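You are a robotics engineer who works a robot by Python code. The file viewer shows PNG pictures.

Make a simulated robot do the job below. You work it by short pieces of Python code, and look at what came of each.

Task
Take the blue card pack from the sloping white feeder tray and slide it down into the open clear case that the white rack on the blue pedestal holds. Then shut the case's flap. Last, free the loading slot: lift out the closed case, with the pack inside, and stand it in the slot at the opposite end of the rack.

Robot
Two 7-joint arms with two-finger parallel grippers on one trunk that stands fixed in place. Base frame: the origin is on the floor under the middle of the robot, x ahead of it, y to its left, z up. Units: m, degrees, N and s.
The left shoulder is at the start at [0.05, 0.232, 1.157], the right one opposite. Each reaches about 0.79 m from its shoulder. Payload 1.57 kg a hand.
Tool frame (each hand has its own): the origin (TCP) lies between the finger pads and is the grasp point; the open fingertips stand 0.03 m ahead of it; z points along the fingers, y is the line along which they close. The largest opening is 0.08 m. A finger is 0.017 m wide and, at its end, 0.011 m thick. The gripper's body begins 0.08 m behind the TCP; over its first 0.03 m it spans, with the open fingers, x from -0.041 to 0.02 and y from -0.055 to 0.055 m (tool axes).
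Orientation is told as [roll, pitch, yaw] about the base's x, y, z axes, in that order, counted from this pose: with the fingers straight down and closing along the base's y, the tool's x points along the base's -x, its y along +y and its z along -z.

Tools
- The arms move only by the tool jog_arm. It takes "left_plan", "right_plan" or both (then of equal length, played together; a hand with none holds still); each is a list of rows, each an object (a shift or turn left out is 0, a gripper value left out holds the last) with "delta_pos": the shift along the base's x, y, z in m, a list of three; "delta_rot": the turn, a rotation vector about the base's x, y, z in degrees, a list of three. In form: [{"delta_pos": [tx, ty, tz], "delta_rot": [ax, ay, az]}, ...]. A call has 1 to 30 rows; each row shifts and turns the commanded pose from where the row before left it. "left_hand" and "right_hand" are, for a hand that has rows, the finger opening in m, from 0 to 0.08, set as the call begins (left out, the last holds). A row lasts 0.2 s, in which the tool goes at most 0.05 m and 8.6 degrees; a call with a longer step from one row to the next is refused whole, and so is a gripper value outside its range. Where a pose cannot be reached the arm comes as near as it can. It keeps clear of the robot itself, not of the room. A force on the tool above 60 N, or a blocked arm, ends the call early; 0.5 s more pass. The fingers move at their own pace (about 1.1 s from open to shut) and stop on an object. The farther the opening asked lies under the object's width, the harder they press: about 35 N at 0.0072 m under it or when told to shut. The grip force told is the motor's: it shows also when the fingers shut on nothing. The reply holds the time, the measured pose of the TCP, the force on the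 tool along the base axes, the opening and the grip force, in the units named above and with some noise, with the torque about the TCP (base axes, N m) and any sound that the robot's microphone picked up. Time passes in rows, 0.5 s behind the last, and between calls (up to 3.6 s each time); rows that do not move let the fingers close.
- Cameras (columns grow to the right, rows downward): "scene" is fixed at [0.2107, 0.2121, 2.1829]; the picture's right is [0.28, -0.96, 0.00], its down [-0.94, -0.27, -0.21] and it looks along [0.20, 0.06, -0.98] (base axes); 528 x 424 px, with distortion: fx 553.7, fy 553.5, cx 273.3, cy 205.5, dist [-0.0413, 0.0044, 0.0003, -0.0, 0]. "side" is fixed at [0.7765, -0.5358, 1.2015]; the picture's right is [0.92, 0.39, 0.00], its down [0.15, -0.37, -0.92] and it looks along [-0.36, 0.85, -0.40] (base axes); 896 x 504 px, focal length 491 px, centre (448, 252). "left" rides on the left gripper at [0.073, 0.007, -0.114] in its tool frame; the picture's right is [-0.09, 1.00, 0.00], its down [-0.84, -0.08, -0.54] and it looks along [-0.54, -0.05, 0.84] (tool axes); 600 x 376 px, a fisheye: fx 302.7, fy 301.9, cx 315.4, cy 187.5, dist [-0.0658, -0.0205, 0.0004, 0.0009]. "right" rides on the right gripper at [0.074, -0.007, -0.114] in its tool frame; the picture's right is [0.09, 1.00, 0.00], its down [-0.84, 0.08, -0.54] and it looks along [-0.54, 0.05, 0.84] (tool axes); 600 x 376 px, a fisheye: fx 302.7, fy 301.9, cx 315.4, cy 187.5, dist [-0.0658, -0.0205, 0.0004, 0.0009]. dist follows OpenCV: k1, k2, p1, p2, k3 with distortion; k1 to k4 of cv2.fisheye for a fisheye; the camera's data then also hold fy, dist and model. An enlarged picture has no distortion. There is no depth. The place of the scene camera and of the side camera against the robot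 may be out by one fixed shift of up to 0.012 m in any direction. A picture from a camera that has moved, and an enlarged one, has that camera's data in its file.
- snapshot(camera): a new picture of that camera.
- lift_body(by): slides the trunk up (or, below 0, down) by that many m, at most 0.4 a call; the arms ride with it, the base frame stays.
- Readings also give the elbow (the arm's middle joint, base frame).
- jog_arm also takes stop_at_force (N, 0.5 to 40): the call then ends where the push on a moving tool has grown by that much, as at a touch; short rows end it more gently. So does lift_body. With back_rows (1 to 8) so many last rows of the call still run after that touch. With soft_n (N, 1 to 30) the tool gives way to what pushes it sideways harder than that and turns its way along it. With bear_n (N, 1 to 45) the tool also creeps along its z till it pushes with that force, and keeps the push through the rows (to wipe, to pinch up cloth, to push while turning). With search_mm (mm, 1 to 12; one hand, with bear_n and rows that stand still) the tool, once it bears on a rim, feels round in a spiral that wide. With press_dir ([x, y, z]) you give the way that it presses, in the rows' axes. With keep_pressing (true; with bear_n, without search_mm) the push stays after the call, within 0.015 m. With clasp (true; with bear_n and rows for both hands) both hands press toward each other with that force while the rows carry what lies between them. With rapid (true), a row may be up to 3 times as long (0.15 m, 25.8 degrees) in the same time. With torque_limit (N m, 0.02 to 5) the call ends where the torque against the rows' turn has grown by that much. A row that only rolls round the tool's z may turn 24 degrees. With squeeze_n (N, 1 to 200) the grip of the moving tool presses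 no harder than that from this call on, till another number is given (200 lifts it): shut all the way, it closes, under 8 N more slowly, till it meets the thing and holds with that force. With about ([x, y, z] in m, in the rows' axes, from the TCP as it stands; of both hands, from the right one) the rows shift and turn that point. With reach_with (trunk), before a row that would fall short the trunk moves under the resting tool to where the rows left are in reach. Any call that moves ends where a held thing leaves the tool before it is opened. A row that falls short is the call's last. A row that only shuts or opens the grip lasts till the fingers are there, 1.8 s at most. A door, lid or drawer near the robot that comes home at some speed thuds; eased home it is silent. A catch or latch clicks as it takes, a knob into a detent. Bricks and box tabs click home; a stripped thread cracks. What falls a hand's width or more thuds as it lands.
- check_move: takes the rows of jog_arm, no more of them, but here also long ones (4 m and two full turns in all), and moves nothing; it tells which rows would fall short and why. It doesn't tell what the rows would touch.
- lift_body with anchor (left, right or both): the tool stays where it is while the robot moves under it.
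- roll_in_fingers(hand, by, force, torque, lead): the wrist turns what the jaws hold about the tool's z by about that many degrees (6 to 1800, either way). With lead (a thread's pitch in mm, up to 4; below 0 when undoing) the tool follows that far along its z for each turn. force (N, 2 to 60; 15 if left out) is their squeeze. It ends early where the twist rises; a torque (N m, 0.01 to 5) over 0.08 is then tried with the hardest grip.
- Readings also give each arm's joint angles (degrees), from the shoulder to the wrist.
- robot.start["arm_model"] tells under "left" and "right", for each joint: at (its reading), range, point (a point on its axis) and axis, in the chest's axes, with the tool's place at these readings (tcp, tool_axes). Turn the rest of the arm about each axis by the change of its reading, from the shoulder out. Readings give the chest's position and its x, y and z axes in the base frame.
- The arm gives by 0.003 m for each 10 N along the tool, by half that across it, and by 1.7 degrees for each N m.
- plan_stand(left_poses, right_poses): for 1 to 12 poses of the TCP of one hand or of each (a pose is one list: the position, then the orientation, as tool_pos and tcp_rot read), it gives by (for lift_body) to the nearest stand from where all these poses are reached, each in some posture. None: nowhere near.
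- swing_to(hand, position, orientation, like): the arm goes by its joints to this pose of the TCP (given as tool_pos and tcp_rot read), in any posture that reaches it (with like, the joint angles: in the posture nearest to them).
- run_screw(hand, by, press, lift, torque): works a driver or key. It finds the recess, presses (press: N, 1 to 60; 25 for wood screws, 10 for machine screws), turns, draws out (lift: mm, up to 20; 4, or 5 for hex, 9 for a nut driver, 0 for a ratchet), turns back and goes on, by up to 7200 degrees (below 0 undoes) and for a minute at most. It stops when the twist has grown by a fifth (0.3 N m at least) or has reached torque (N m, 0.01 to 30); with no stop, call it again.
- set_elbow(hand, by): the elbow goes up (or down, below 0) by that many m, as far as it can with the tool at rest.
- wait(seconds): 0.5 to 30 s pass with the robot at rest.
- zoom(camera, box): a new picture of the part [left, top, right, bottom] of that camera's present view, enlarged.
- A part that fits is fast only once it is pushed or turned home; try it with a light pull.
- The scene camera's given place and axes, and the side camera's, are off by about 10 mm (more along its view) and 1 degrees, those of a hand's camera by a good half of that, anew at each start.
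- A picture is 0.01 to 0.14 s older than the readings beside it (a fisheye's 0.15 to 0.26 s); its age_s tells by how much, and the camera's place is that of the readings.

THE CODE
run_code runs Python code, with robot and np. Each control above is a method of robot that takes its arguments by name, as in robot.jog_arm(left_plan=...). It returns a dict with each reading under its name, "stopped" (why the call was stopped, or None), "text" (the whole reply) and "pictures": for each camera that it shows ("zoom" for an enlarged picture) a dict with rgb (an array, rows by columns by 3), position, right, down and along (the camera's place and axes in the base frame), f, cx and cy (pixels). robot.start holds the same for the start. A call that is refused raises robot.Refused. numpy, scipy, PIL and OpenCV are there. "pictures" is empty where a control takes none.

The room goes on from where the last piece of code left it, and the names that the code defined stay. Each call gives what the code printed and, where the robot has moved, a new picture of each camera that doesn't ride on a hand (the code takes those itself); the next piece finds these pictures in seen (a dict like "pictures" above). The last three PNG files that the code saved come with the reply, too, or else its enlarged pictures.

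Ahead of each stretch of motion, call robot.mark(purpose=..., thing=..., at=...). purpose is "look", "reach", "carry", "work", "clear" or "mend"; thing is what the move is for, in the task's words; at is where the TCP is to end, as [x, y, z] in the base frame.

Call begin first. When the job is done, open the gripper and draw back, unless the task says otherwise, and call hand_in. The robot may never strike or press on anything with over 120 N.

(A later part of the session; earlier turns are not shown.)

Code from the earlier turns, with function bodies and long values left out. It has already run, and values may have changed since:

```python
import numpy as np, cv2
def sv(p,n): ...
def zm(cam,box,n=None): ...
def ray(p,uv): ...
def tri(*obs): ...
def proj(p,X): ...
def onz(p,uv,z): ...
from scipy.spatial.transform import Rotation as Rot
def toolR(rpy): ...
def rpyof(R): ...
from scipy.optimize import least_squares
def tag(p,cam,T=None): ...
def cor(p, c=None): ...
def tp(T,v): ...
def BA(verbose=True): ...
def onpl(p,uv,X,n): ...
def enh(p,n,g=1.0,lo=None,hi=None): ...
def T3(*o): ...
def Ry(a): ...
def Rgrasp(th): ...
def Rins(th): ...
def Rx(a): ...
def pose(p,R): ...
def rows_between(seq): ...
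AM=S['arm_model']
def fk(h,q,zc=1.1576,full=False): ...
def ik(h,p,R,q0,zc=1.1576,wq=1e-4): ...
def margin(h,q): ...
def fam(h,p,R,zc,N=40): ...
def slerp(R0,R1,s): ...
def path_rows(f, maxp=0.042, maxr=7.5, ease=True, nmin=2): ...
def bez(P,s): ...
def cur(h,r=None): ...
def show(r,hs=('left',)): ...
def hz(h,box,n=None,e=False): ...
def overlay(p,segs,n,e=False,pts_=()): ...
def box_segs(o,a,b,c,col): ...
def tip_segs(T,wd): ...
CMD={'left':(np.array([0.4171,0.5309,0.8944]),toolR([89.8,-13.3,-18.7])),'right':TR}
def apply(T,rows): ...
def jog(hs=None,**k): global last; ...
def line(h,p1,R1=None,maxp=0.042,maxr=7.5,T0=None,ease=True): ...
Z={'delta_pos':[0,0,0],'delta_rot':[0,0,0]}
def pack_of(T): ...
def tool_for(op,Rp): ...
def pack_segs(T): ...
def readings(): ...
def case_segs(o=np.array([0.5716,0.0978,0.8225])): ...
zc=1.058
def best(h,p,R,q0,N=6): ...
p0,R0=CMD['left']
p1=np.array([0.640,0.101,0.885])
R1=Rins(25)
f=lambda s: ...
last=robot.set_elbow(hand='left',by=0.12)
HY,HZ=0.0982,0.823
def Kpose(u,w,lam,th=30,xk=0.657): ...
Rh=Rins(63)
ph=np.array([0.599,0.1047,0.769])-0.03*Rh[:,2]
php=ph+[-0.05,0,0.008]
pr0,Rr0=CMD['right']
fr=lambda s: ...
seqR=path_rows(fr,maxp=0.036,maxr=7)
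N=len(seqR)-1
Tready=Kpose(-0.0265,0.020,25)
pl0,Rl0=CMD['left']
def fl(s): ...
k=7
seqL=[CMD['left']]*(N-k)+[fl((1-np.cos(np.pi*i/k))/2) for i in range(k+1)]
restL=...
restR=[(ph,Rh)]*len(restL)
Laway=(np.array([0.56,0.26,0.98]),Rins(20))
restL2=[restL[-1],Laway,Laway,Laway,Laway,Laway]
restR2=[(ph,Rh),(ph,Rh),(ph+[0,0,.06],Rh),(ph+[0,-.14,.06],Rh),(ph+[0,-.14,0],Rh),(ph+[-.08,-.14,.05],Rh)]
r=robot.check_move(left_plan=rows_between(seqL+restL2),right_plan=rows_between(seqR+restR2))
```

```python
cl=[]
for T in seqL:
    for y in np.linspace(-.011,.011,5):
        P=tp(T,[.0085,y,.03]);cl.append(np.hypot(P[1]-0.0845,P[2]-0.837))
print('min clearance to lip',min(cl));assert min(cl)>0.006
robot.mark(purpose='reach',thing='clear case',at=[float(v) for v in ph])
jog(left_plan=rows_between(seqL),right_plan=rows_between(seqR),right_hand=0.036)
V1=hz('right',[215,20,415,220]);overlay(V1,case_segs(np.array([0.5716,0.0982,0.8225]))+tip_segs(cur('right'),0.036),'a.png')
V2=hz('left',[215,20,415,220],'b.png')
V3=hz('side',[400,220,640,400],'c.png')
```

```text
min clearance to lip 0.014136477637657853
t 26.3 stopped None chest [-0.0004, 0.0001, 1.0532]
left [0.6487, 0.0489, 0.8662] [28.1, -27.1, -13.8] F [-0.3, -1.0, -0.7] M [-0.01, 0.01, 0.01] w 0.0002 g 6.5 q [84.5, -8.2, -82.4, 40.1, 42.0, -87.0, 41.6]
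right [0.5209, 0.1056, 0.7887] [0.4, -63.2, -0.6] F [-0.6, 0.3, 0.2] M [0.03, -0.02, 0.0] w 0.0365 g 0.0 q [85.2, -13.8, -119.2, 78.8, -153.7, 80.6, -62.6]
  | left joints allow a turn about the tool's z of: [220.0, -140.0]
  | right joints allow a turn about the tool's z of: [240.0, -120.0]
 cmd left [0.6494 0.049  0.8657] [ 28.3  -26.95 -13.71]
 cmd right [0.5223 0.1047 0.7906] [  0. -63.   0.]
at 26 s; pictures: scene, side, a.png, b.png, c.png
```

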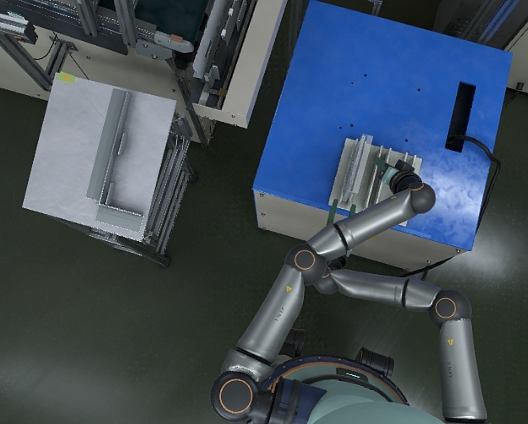

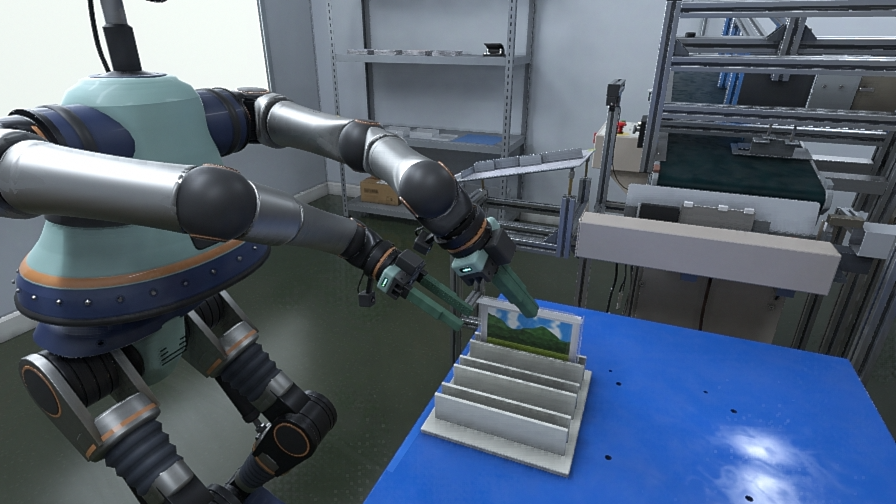

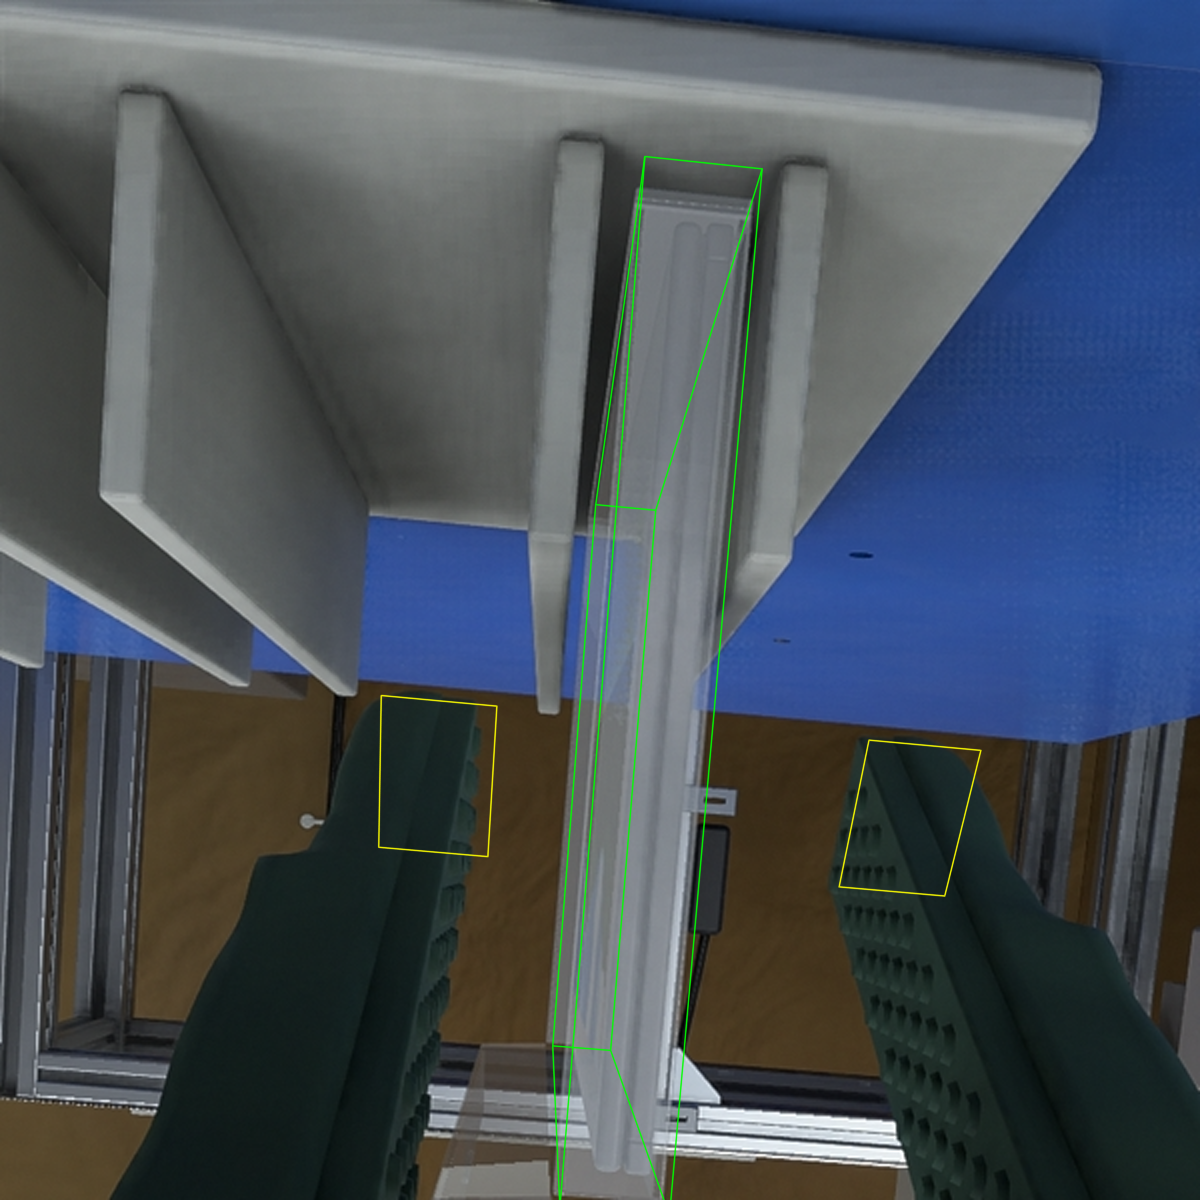

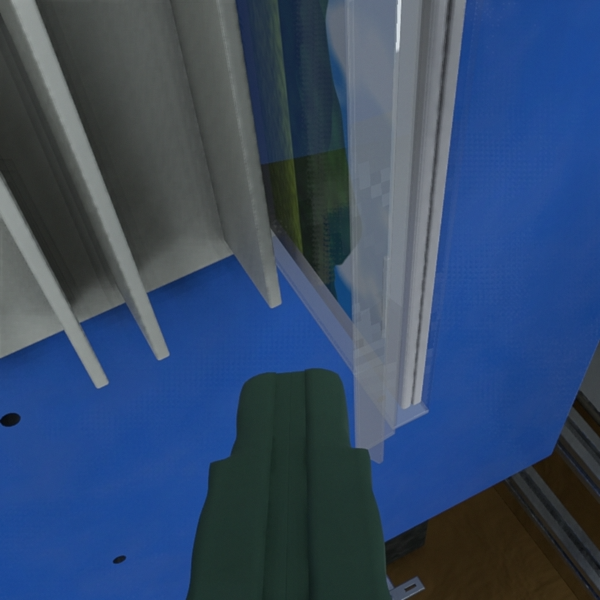

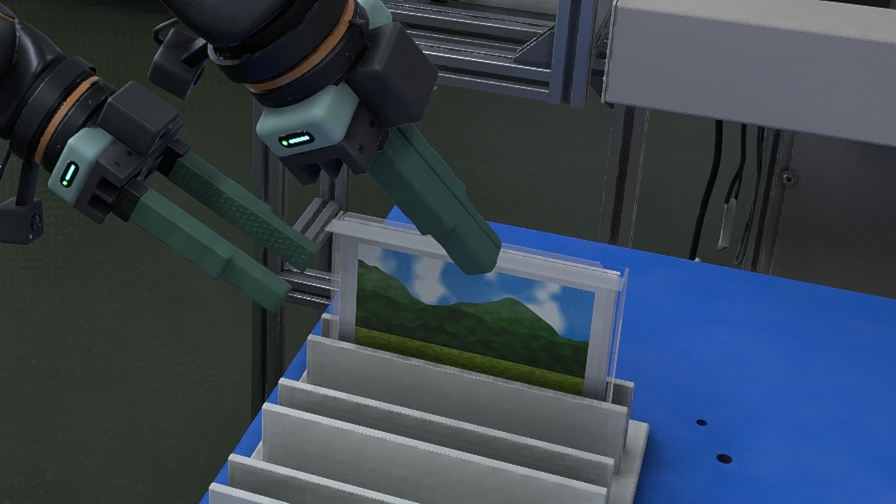

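```python
p0,R0=CMD['right']
jog(right_plan=line('right',p0+[0.051,-0.0002,-0.006],maxp=0.016))
V1=hz('right',[225,20,405,260],'a.png')
jog(right_plan=[Z],right_hand=0.0,squeeze_n=18)
V1=hz('right',[225,20,405,260],'b.png')
V3=hz('side',[400,220,640,400],'c.png')
```

```text
t 27.5 stopped None chest [-0.0003, 0.0001, 1.0532]
right [0.5712, 0.1028, 0.7832] [0.2, -63.0, -0.2] F [-0.4, 0.6, -0.3] M [0.0, -0.03, -0.03] w 0.0365 g 0.1 q [83.7, -14.6, -119.9, 66.6, -153.1, 70.7, -67.2]
  | right joints allow a turn about the tool's z of: [240.0, -110.0]
 cmd right [0.5733 0.1045 0.7846] [  0. -63.   0.]
t 29.1 stopped None chest [-0.0003, 0.0001, 1.0532]
right [0.5712, 0.1027, 0.7832] [0.2, -63.0, -0.2] F [0.0, 0.3, -0.3] M [-0.02, 0.01, -0.02] w 0.0131 g 14.9 q [83.7, -14.5, -120.0, 66.7, -153.2, 70.6, -67.1]
  | right joints allow a turn about the tool's z of: [240.0, -110.0]
 cmd right [0.5733 0.1045 0.7846] [  0. -63.   0.]
at 29 s; pictures: scene, side, a.png, b.png, c.png
```

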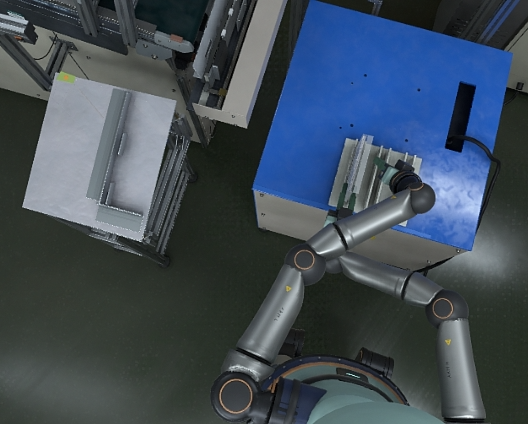

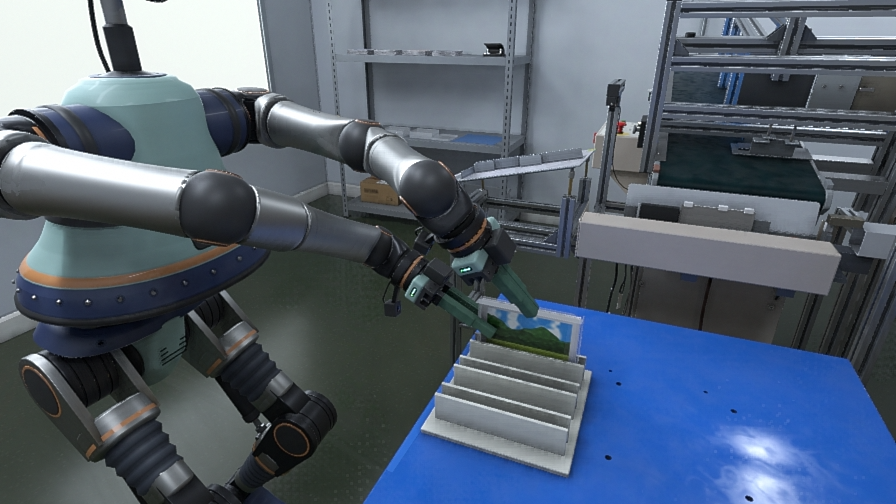

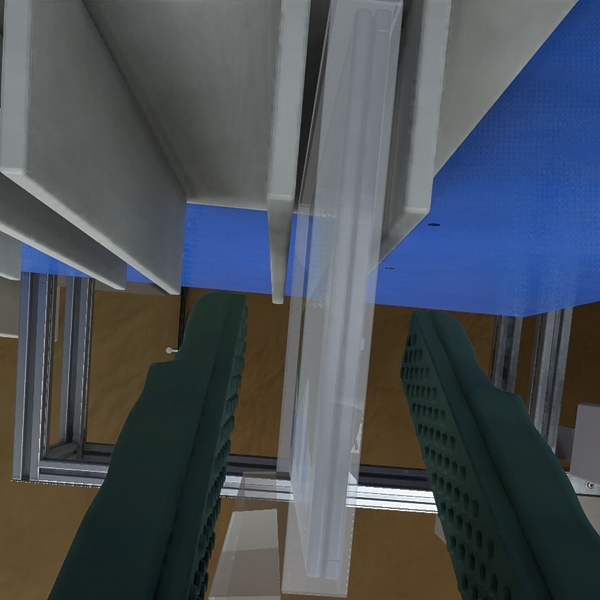

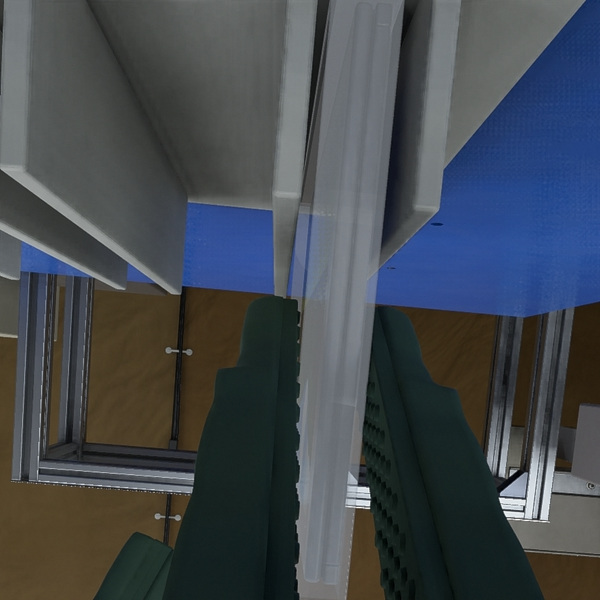

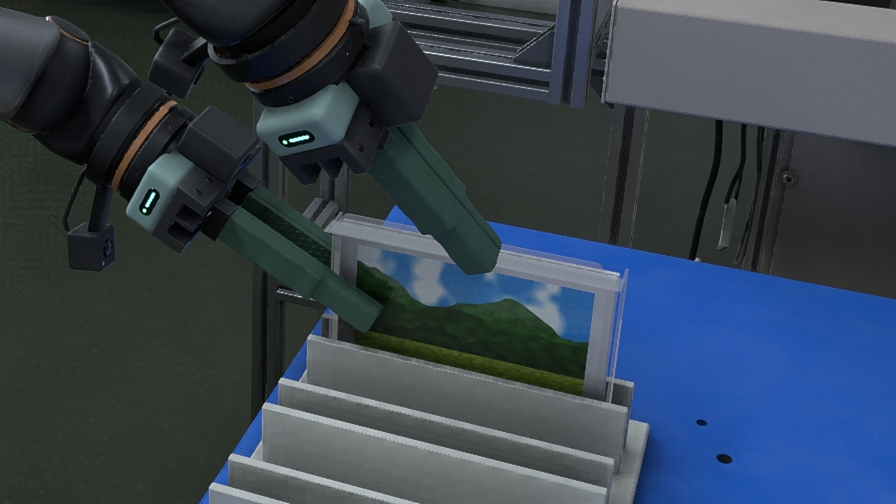

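```python
def flap_segs(phi,hy=None,hz_=None,L=0.015):
    hy=HY if hy is None else hy;hz_=HZ if hz_ is None else hz_
    a=np.radians(phi);h=np.array([0.5716,hy,hz_]);c=h+L*np.array([0,np.cos(a),np.sin(a)]);l=c+0.0125*np.array([0,np.sin(a),-np.cos(a)]);X=np.array([.1584,0,0]);d=np.array([.0115,0,0])
    col=(255,0,255)
    return [(h,h+X,col),(c,c+X,col),(h,c,col),(h+X,c+X,col),(l+d,l+X-d,col)]
V2=hz('left',[280,70,400,210]);overlay(V2,flap_segs(175)+case_segs(np.array([0.5716,HY,0.8225]))+tip_segs(cur('left'),0.0),'a.png',True)
V3=hz('side',[470,280,600,353]);overlay(V3,flap_segs(175)+tip_segs(cur('left'),0.0),'b.png',True)
V4=hz('scene',[335,125,405,205]);overlay(V4,flap_segs(175)+tip_segs(cur('left'),0.0),'c.png',True)
print(cur('left')[0],CMD['left'][0])
```

```text
[0.6488 0.0489 0.8662] [0.6494 0.049  0.8657]
at 29 s; pictures: a.png, b.png, c.png
```

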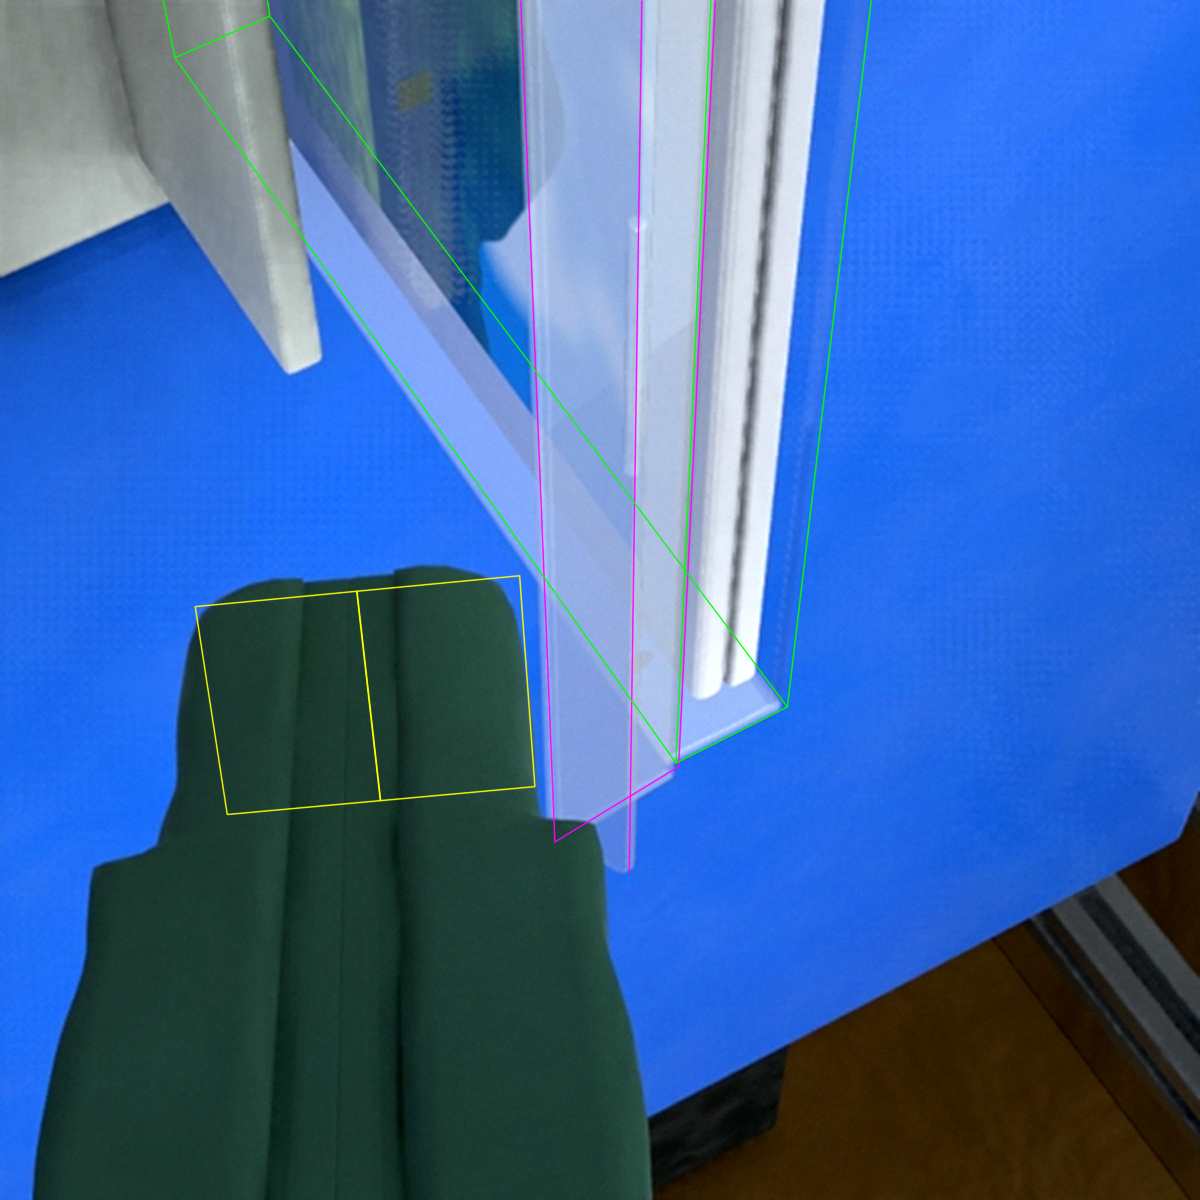

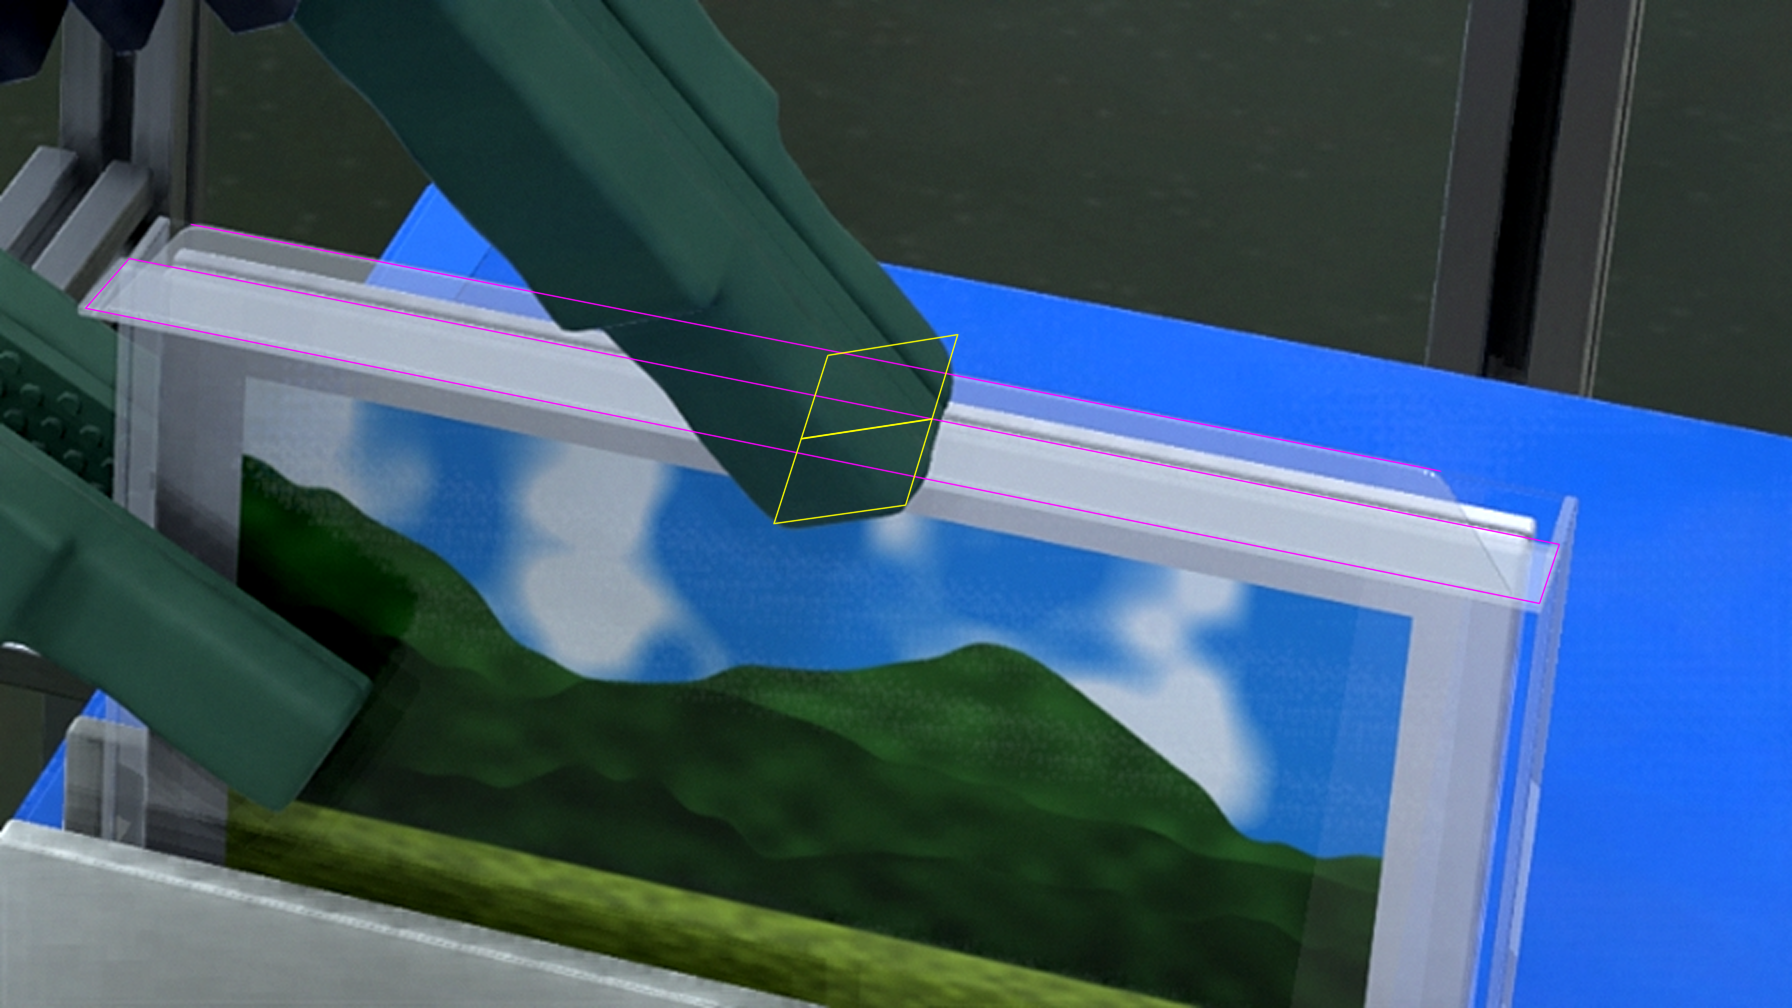

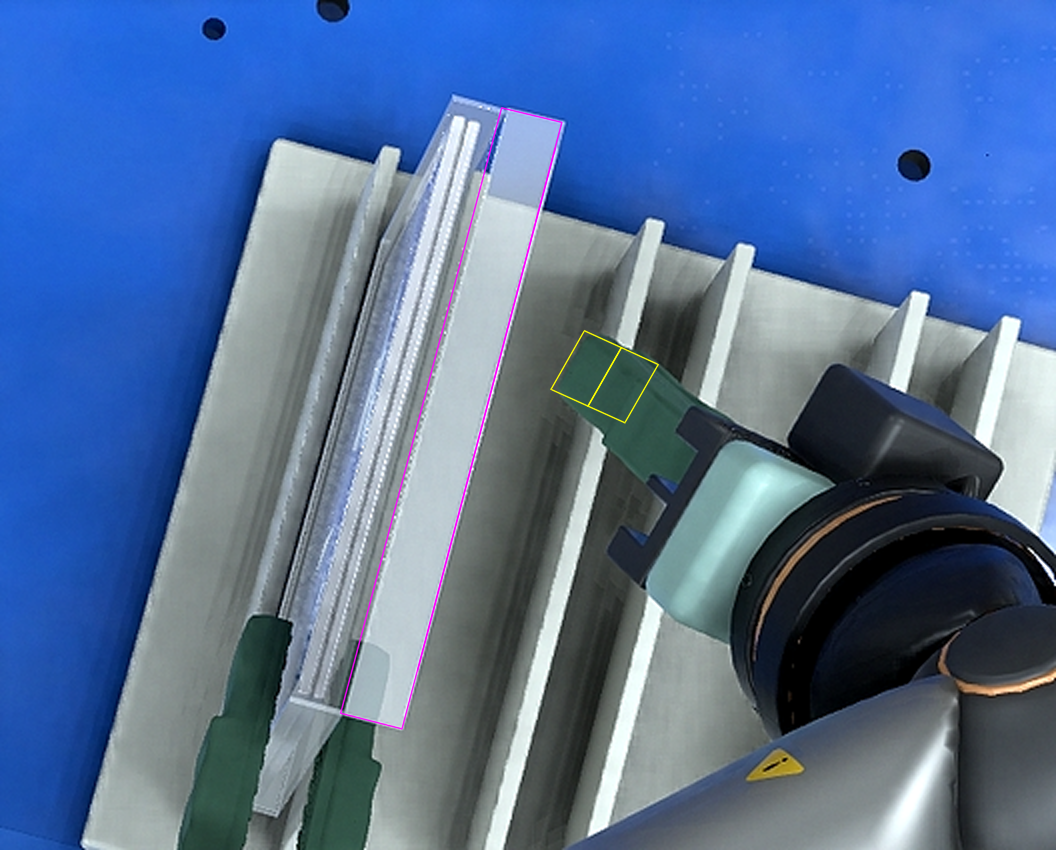

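```python
from scipy.interpolate import PchipInterpolator
def kpath(wp,step=0.0042):
    wp=np.array(wp,float);d=np.concatenate([[0],np.cumsum(np.hypot(*np.diff(wp[:,:2],axis=0).T)+np.abs(np.diff(wp[:,2]))*0.0004)])
    N=int(np.ceil(d[-1]/step));return PchipInterpolator(d,wp)(np.linspace(0,d[-1],N+1))
wp=[(-.0265,.020,25),(-.0185,.002,25),(-.0125,-.011,25),(-.0095,-.0145,25),(-.0085,-.010,25),(-.0085,-.001,25),(-.0065,.004,25),(-.002,.0062,24),(.001,.0065,22)]
kp=kpath(wp);print(kp.round(4))
seq=[CMD['left']]+[Kpose(*k) for k in kp[1:]]
robot.mark(purpose='work',thing="case's flap",at=[float(v) for v in Kpose(.022,.001,-2)[0]])
jog(hs=('left','right'),left_plan=rows_between(seq),stop_at_force=5)
V2=hz('left',[270,40,410,200]);enh(V2,'a.png')
V3=hz('side',[470,275,600,348]);overlay(V3,flap_segs(90)+tip_segs(cur('left'),0.0),'b.png',True)
V4=hz('scene',[335,125,405,205]);enh(V4,'c.png')
```

```text
[[-0.0265  0.02   25.    ]
 [-0.0248  0.0162 25.    ]
 [-0.0231  0.0123 25.    ]
 [-0.0214  0.0085 25.    ]
 [-0.0197  0.0047 25.    ]
 [-0.018   0.0009 25.    ]
 [-0.0164 -0.003  25.    ]
 [-0.0147 -0.0069 25.    ]
 [-0.0128 -0.0105 25.    ]
 [-0.01   -0.0142 25.    ]
 [-0.0086 -0.0117 25.    ]
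 [-0.0085 -0.0073 25.    ]
 [-0.0085 -0.0031 25.    ]
 [-0.0081  0.0011 25.    ]
 [-0.006   0.0045 24.9638]
 [-0.0023  0.0061 24.1017]
 [ 0.001   0.0065 22.    ]]
t 32.8 stopped None chest [0.0003, -0.0008, 1.0572]
left [0.6494, 0.077, 0.8545] [24.8, -27.9, -12.4] F [0.0, 0.5, 0.4] M [-0.04, 0.02, -0.02] w 0.0002 g 6.5 q [82.6, 0.3, -82.2, 50.2, 43.1, -86.0, 44.2]
right [0.5714, 0.1028, 0.7833] [0.3, -62.9, -0.6] F [-1.3, 0.2, 0.2] M [0.02, -0.03, -0.04] w 0.0131 g 15.6 q [83.4, -14.7, -120.2, 66.2, -153.3, 70.4, -67.0]
  | left joints allow a turn about the tool's z of: [220.0, -150.0]
 cmd left [0.6494 0.0777 0.8534] [ 25.01 -27.62 -12.2 ]
at 33 s; pictures: scene, side, a.png, b.png, c.png
```

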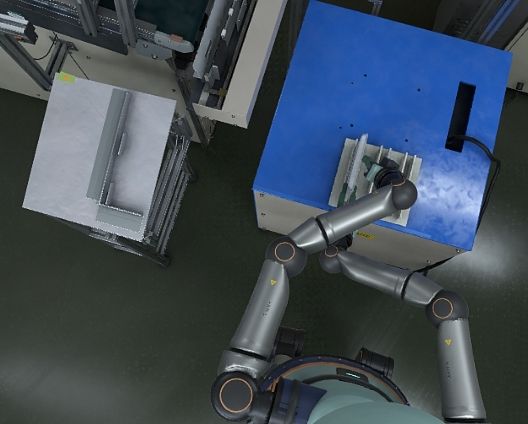

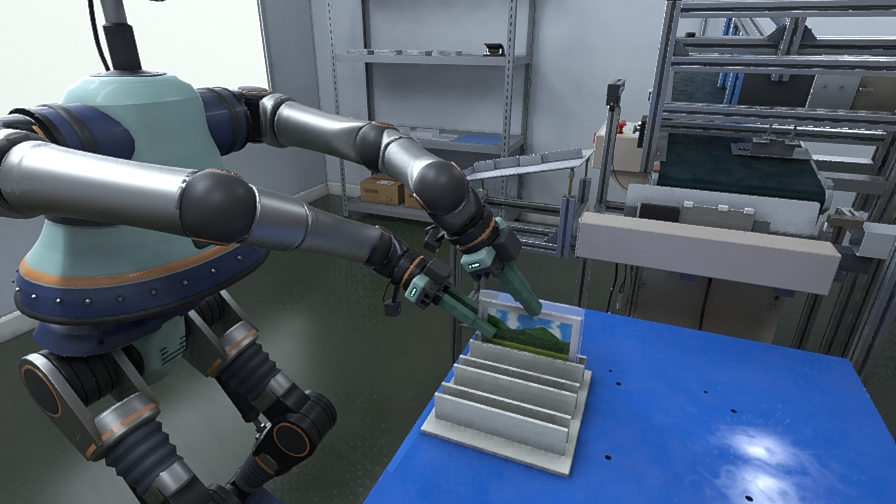

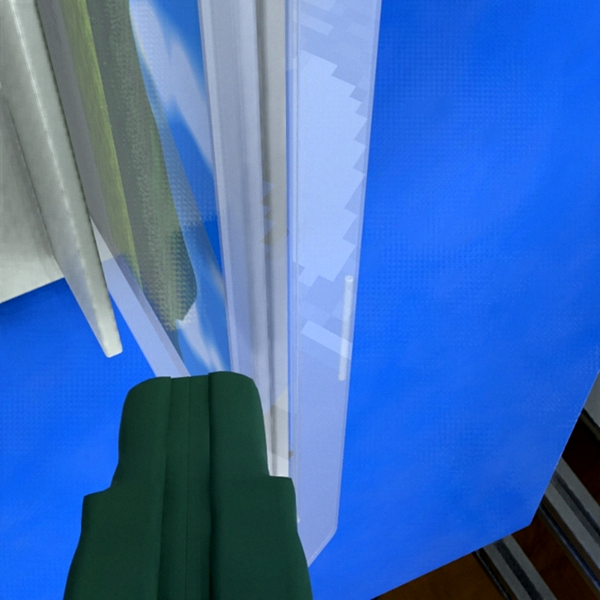

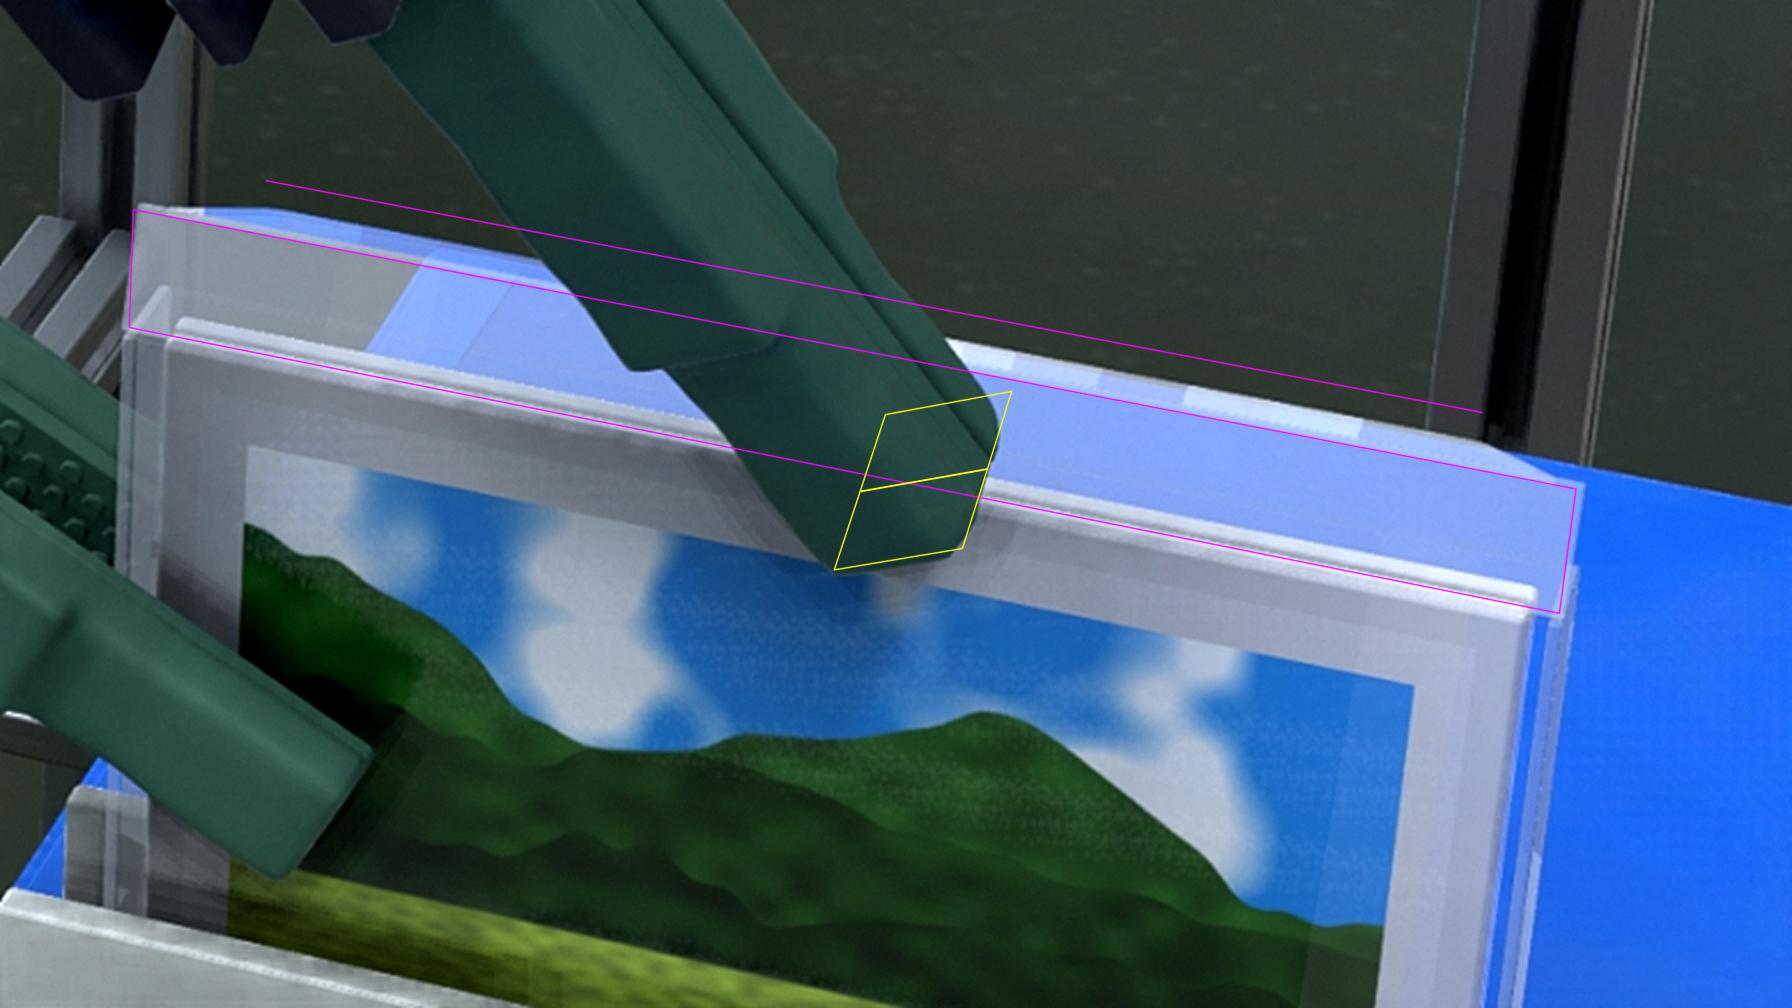

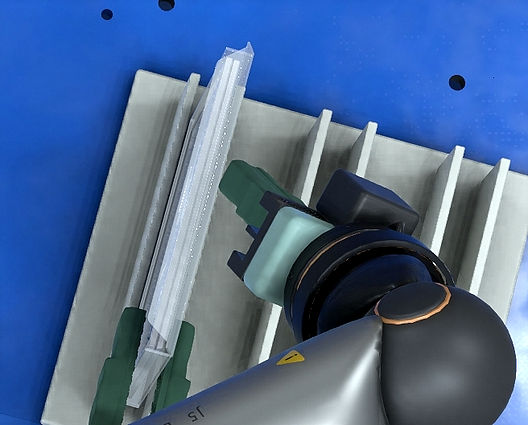

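```python
wp=[(.001,.0065,22),(.006,.007,16),(.012,.007,9),(.018,.0068,2),(.0215,.0058,-1.5),(.0225,.004,-2)]
kp=list(kpath(wp))+[(.0225,w_,-2) for w_ in (.003,.002,.001,0,-.001,-.002,-.003)]
seq=[CMD['left']]+[Kpose(*k) for k in kp[1:]]
print(len(seq))
jog(hs=('left','right'),left_plan=rows_between(seq),stop_at_force=8)
print('K',tp(cur('left'),[.0085,.011,.03])-[0,HY,HZ])
V2=hz('left',[250,20,390,180]);enh(V2,'a.png')
V3=hz('side',[470,275,600,348]);overlay(V3,flap_segs(0),'b.png',True)
V4=hz('side',[555,300,605,335]);enh(V4,'c.png')
```

```text
16
t 36.8 stopped stopped in row 15 (left hand): the force on the tool changed by as much as was asked; the commanded pose now lies on the row's line, as far along as the tool got chest [-0.0, -0.0006, 1.0569]
left [0.6485, 0.11, 0.8551] [-2.4, -30.4, 1.0] F [-1.7, -0.1, 2.1] M [0.02, -0.02, -0.01] w 0.0002 g 6.0 q [76.4, 17.7, -69.3, 66.8, 51.1, -76.5, 46.3]
right [0.5715, 0.1028, 0.7832] [0.1, -63.0, -0.2] F [0.0, -0.1, -0.3] M [0.0, -0.02, 0.02] w 0.0131 g 16.0 q [83.4, -14.7, -120.2, 66.2, -153.3, 70.3, -67.1]
  | left joints allow a turn about the tool's z of: [220.0, -160.0]
  | heard: click
  | stopped in row 15 (left hand): the force on the tool changed by as much as was asked; the commanded pose now lies on the row's line, as far along as the tool got
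 cmd left [0.6485 0.11   0.8551] [ -2.4 -30.4   1. ]
K [0.6564 0.0217 0.0015]
at 37 s; pictures: scene, side, a.png, b.png, c.png
```

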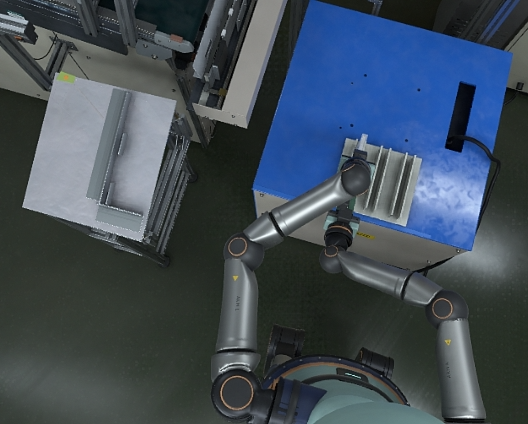

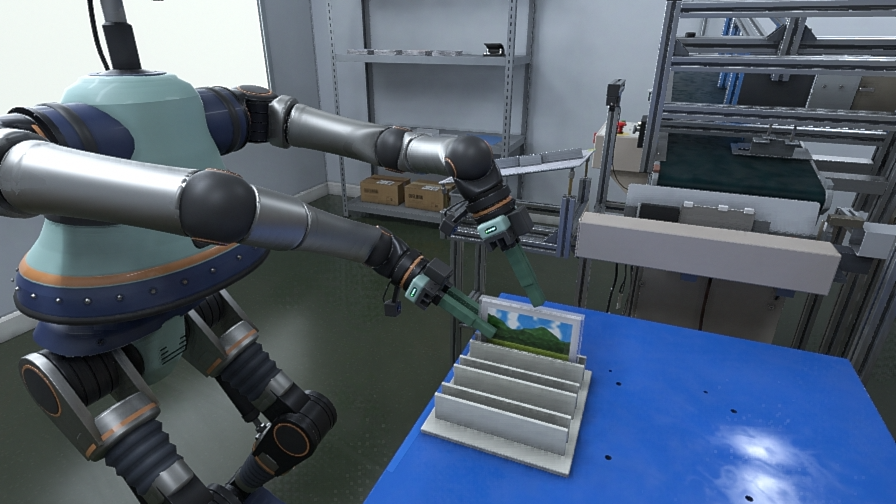

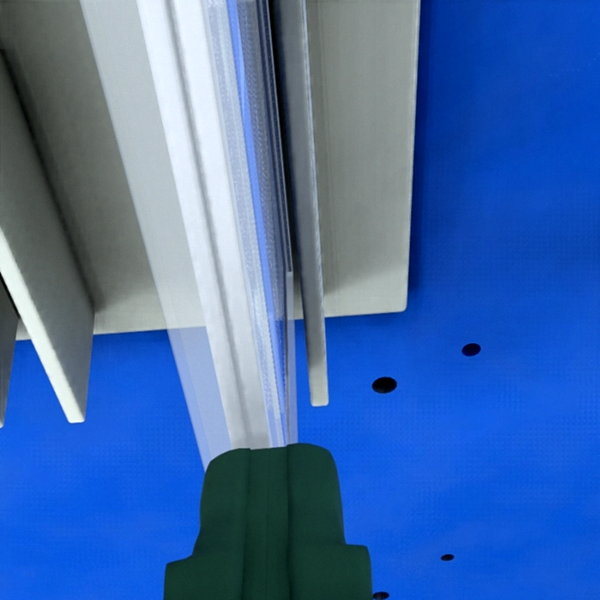

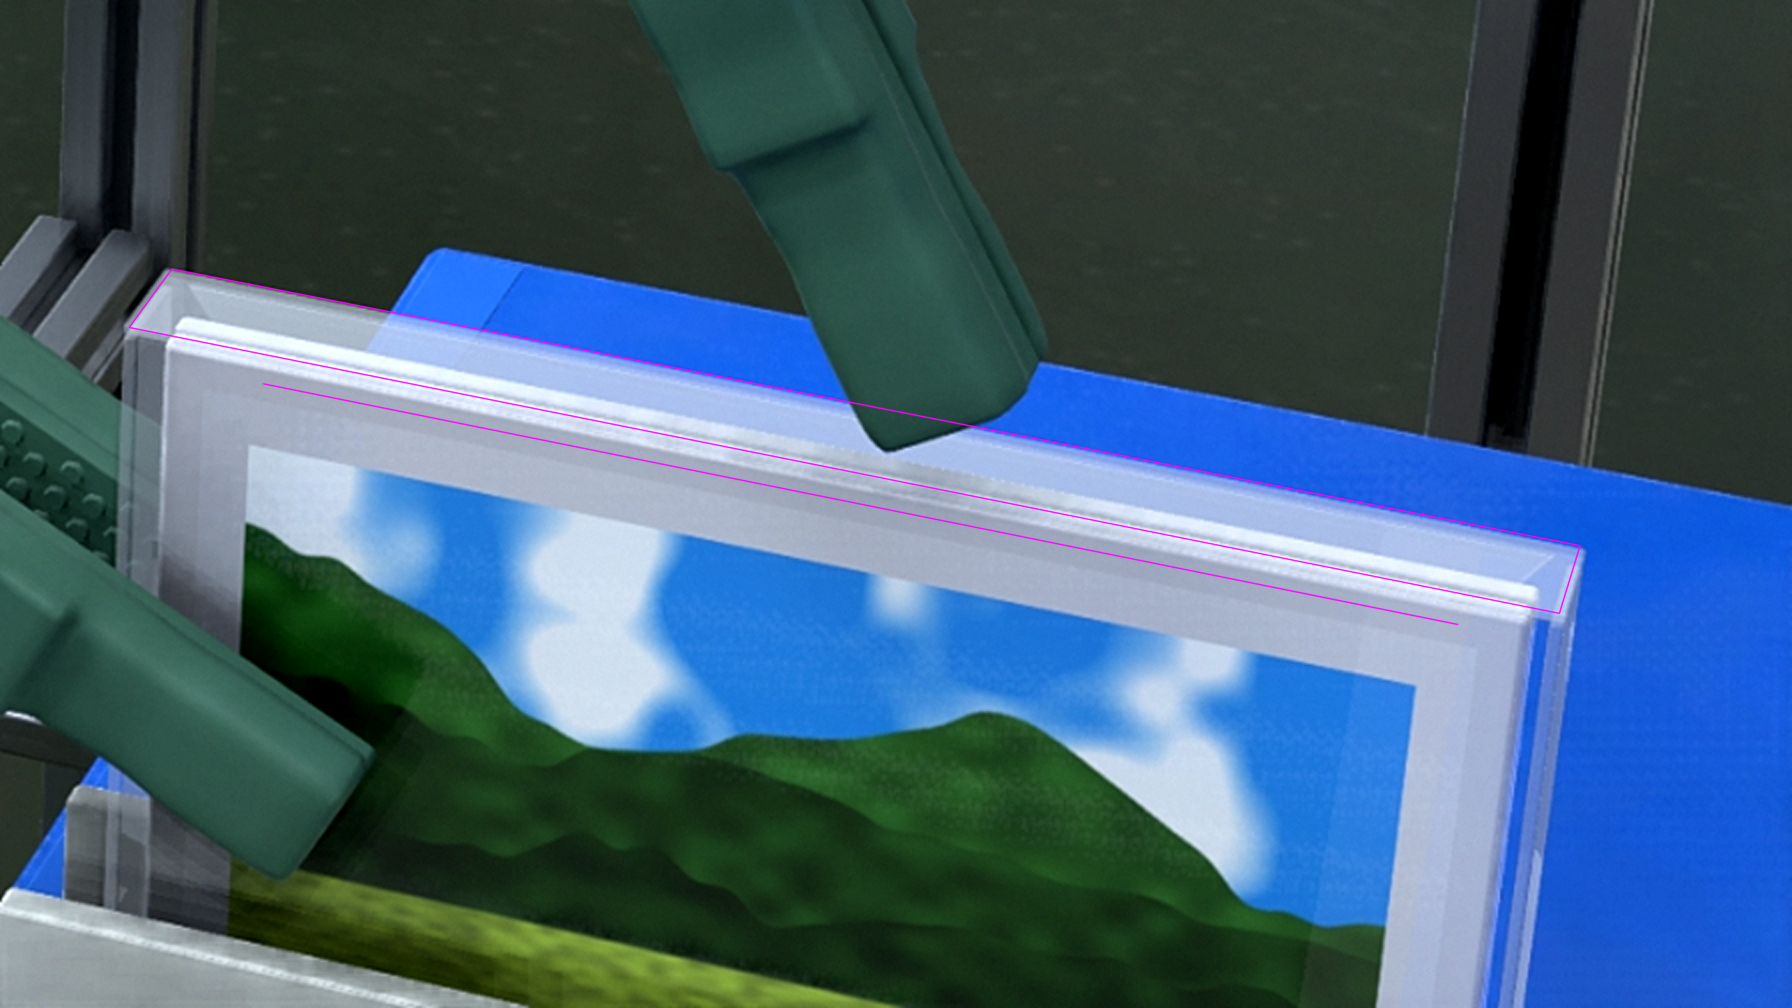

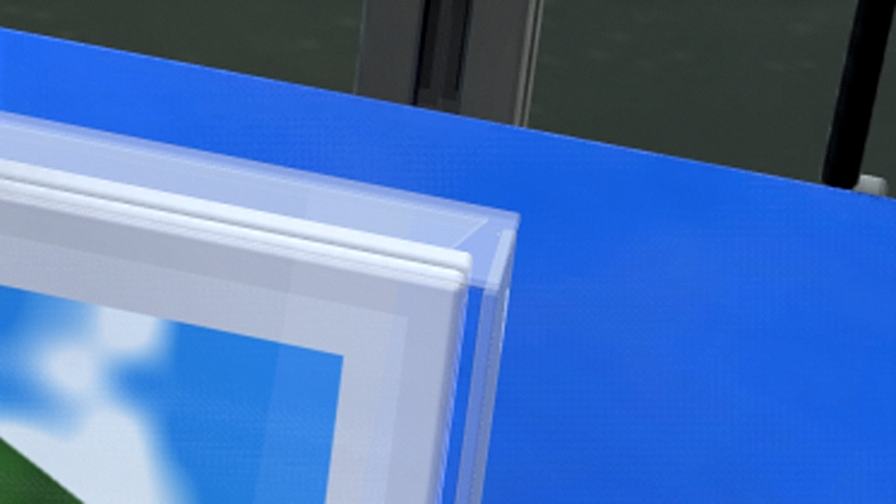

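```python
p0,R0=CMD['left']
pa=np.array([0.56,0.25,0.97]);Ra=Rins(20)
f=lambda s:(bez([p0,p0+[0,0,0.07],pa],s),slerp(R0,Ra,s**1.5))
rows=rows_between(path_rows(f,maxp=0.035))
print(robot.check_move(left_plan=rows)['text'])
robot.mark(purpose='clear',thing="case's flap",at=[float(v) for v in pa])
jog(hs=('left','right'),left_plan=rows)
V3=hz('side',[470,275,600,348]);overlay(V3,flap_segs(0),'b.png',True)
V4=hz('side',[555,300,605,335]);enh(V4,'c.png')
V5=hz('scene',[325,125,435,235],'a.png')
```

```text
every row is in reach
t 38.8 stopped None chest [0.0003, -0.0002, 1.055]
left [0.5621, 0.2505, 0.9696] [-0.2, -20.0, 0.0] F [0.0, 0.5, -0.9] M [-0.01, -0.01, 0.0] w 0.0002 g 6.5 q [84.9, 40.2, -60.0, 85.3, 69.8, -100.8, 38.2]
right [0.5714, 0.1027, 0.7832] [0.2, -63.0, -0.5] F [0.7, -0.3, 0.2] M [0.01, -0.01, 0.01] w 0.0131 g 15.4 q [83.6, -14.6, -120.0, 66.5, -153.2, 70.5, -67.1]
  | left joints allow a turn about the tool's z of: [210.0, -140.0]
 cmd left [0.56 0.25 0.97] [  0. -20.  -0.]
at 39 s; pictures: scene, side, b.png, c.png, a.png
```

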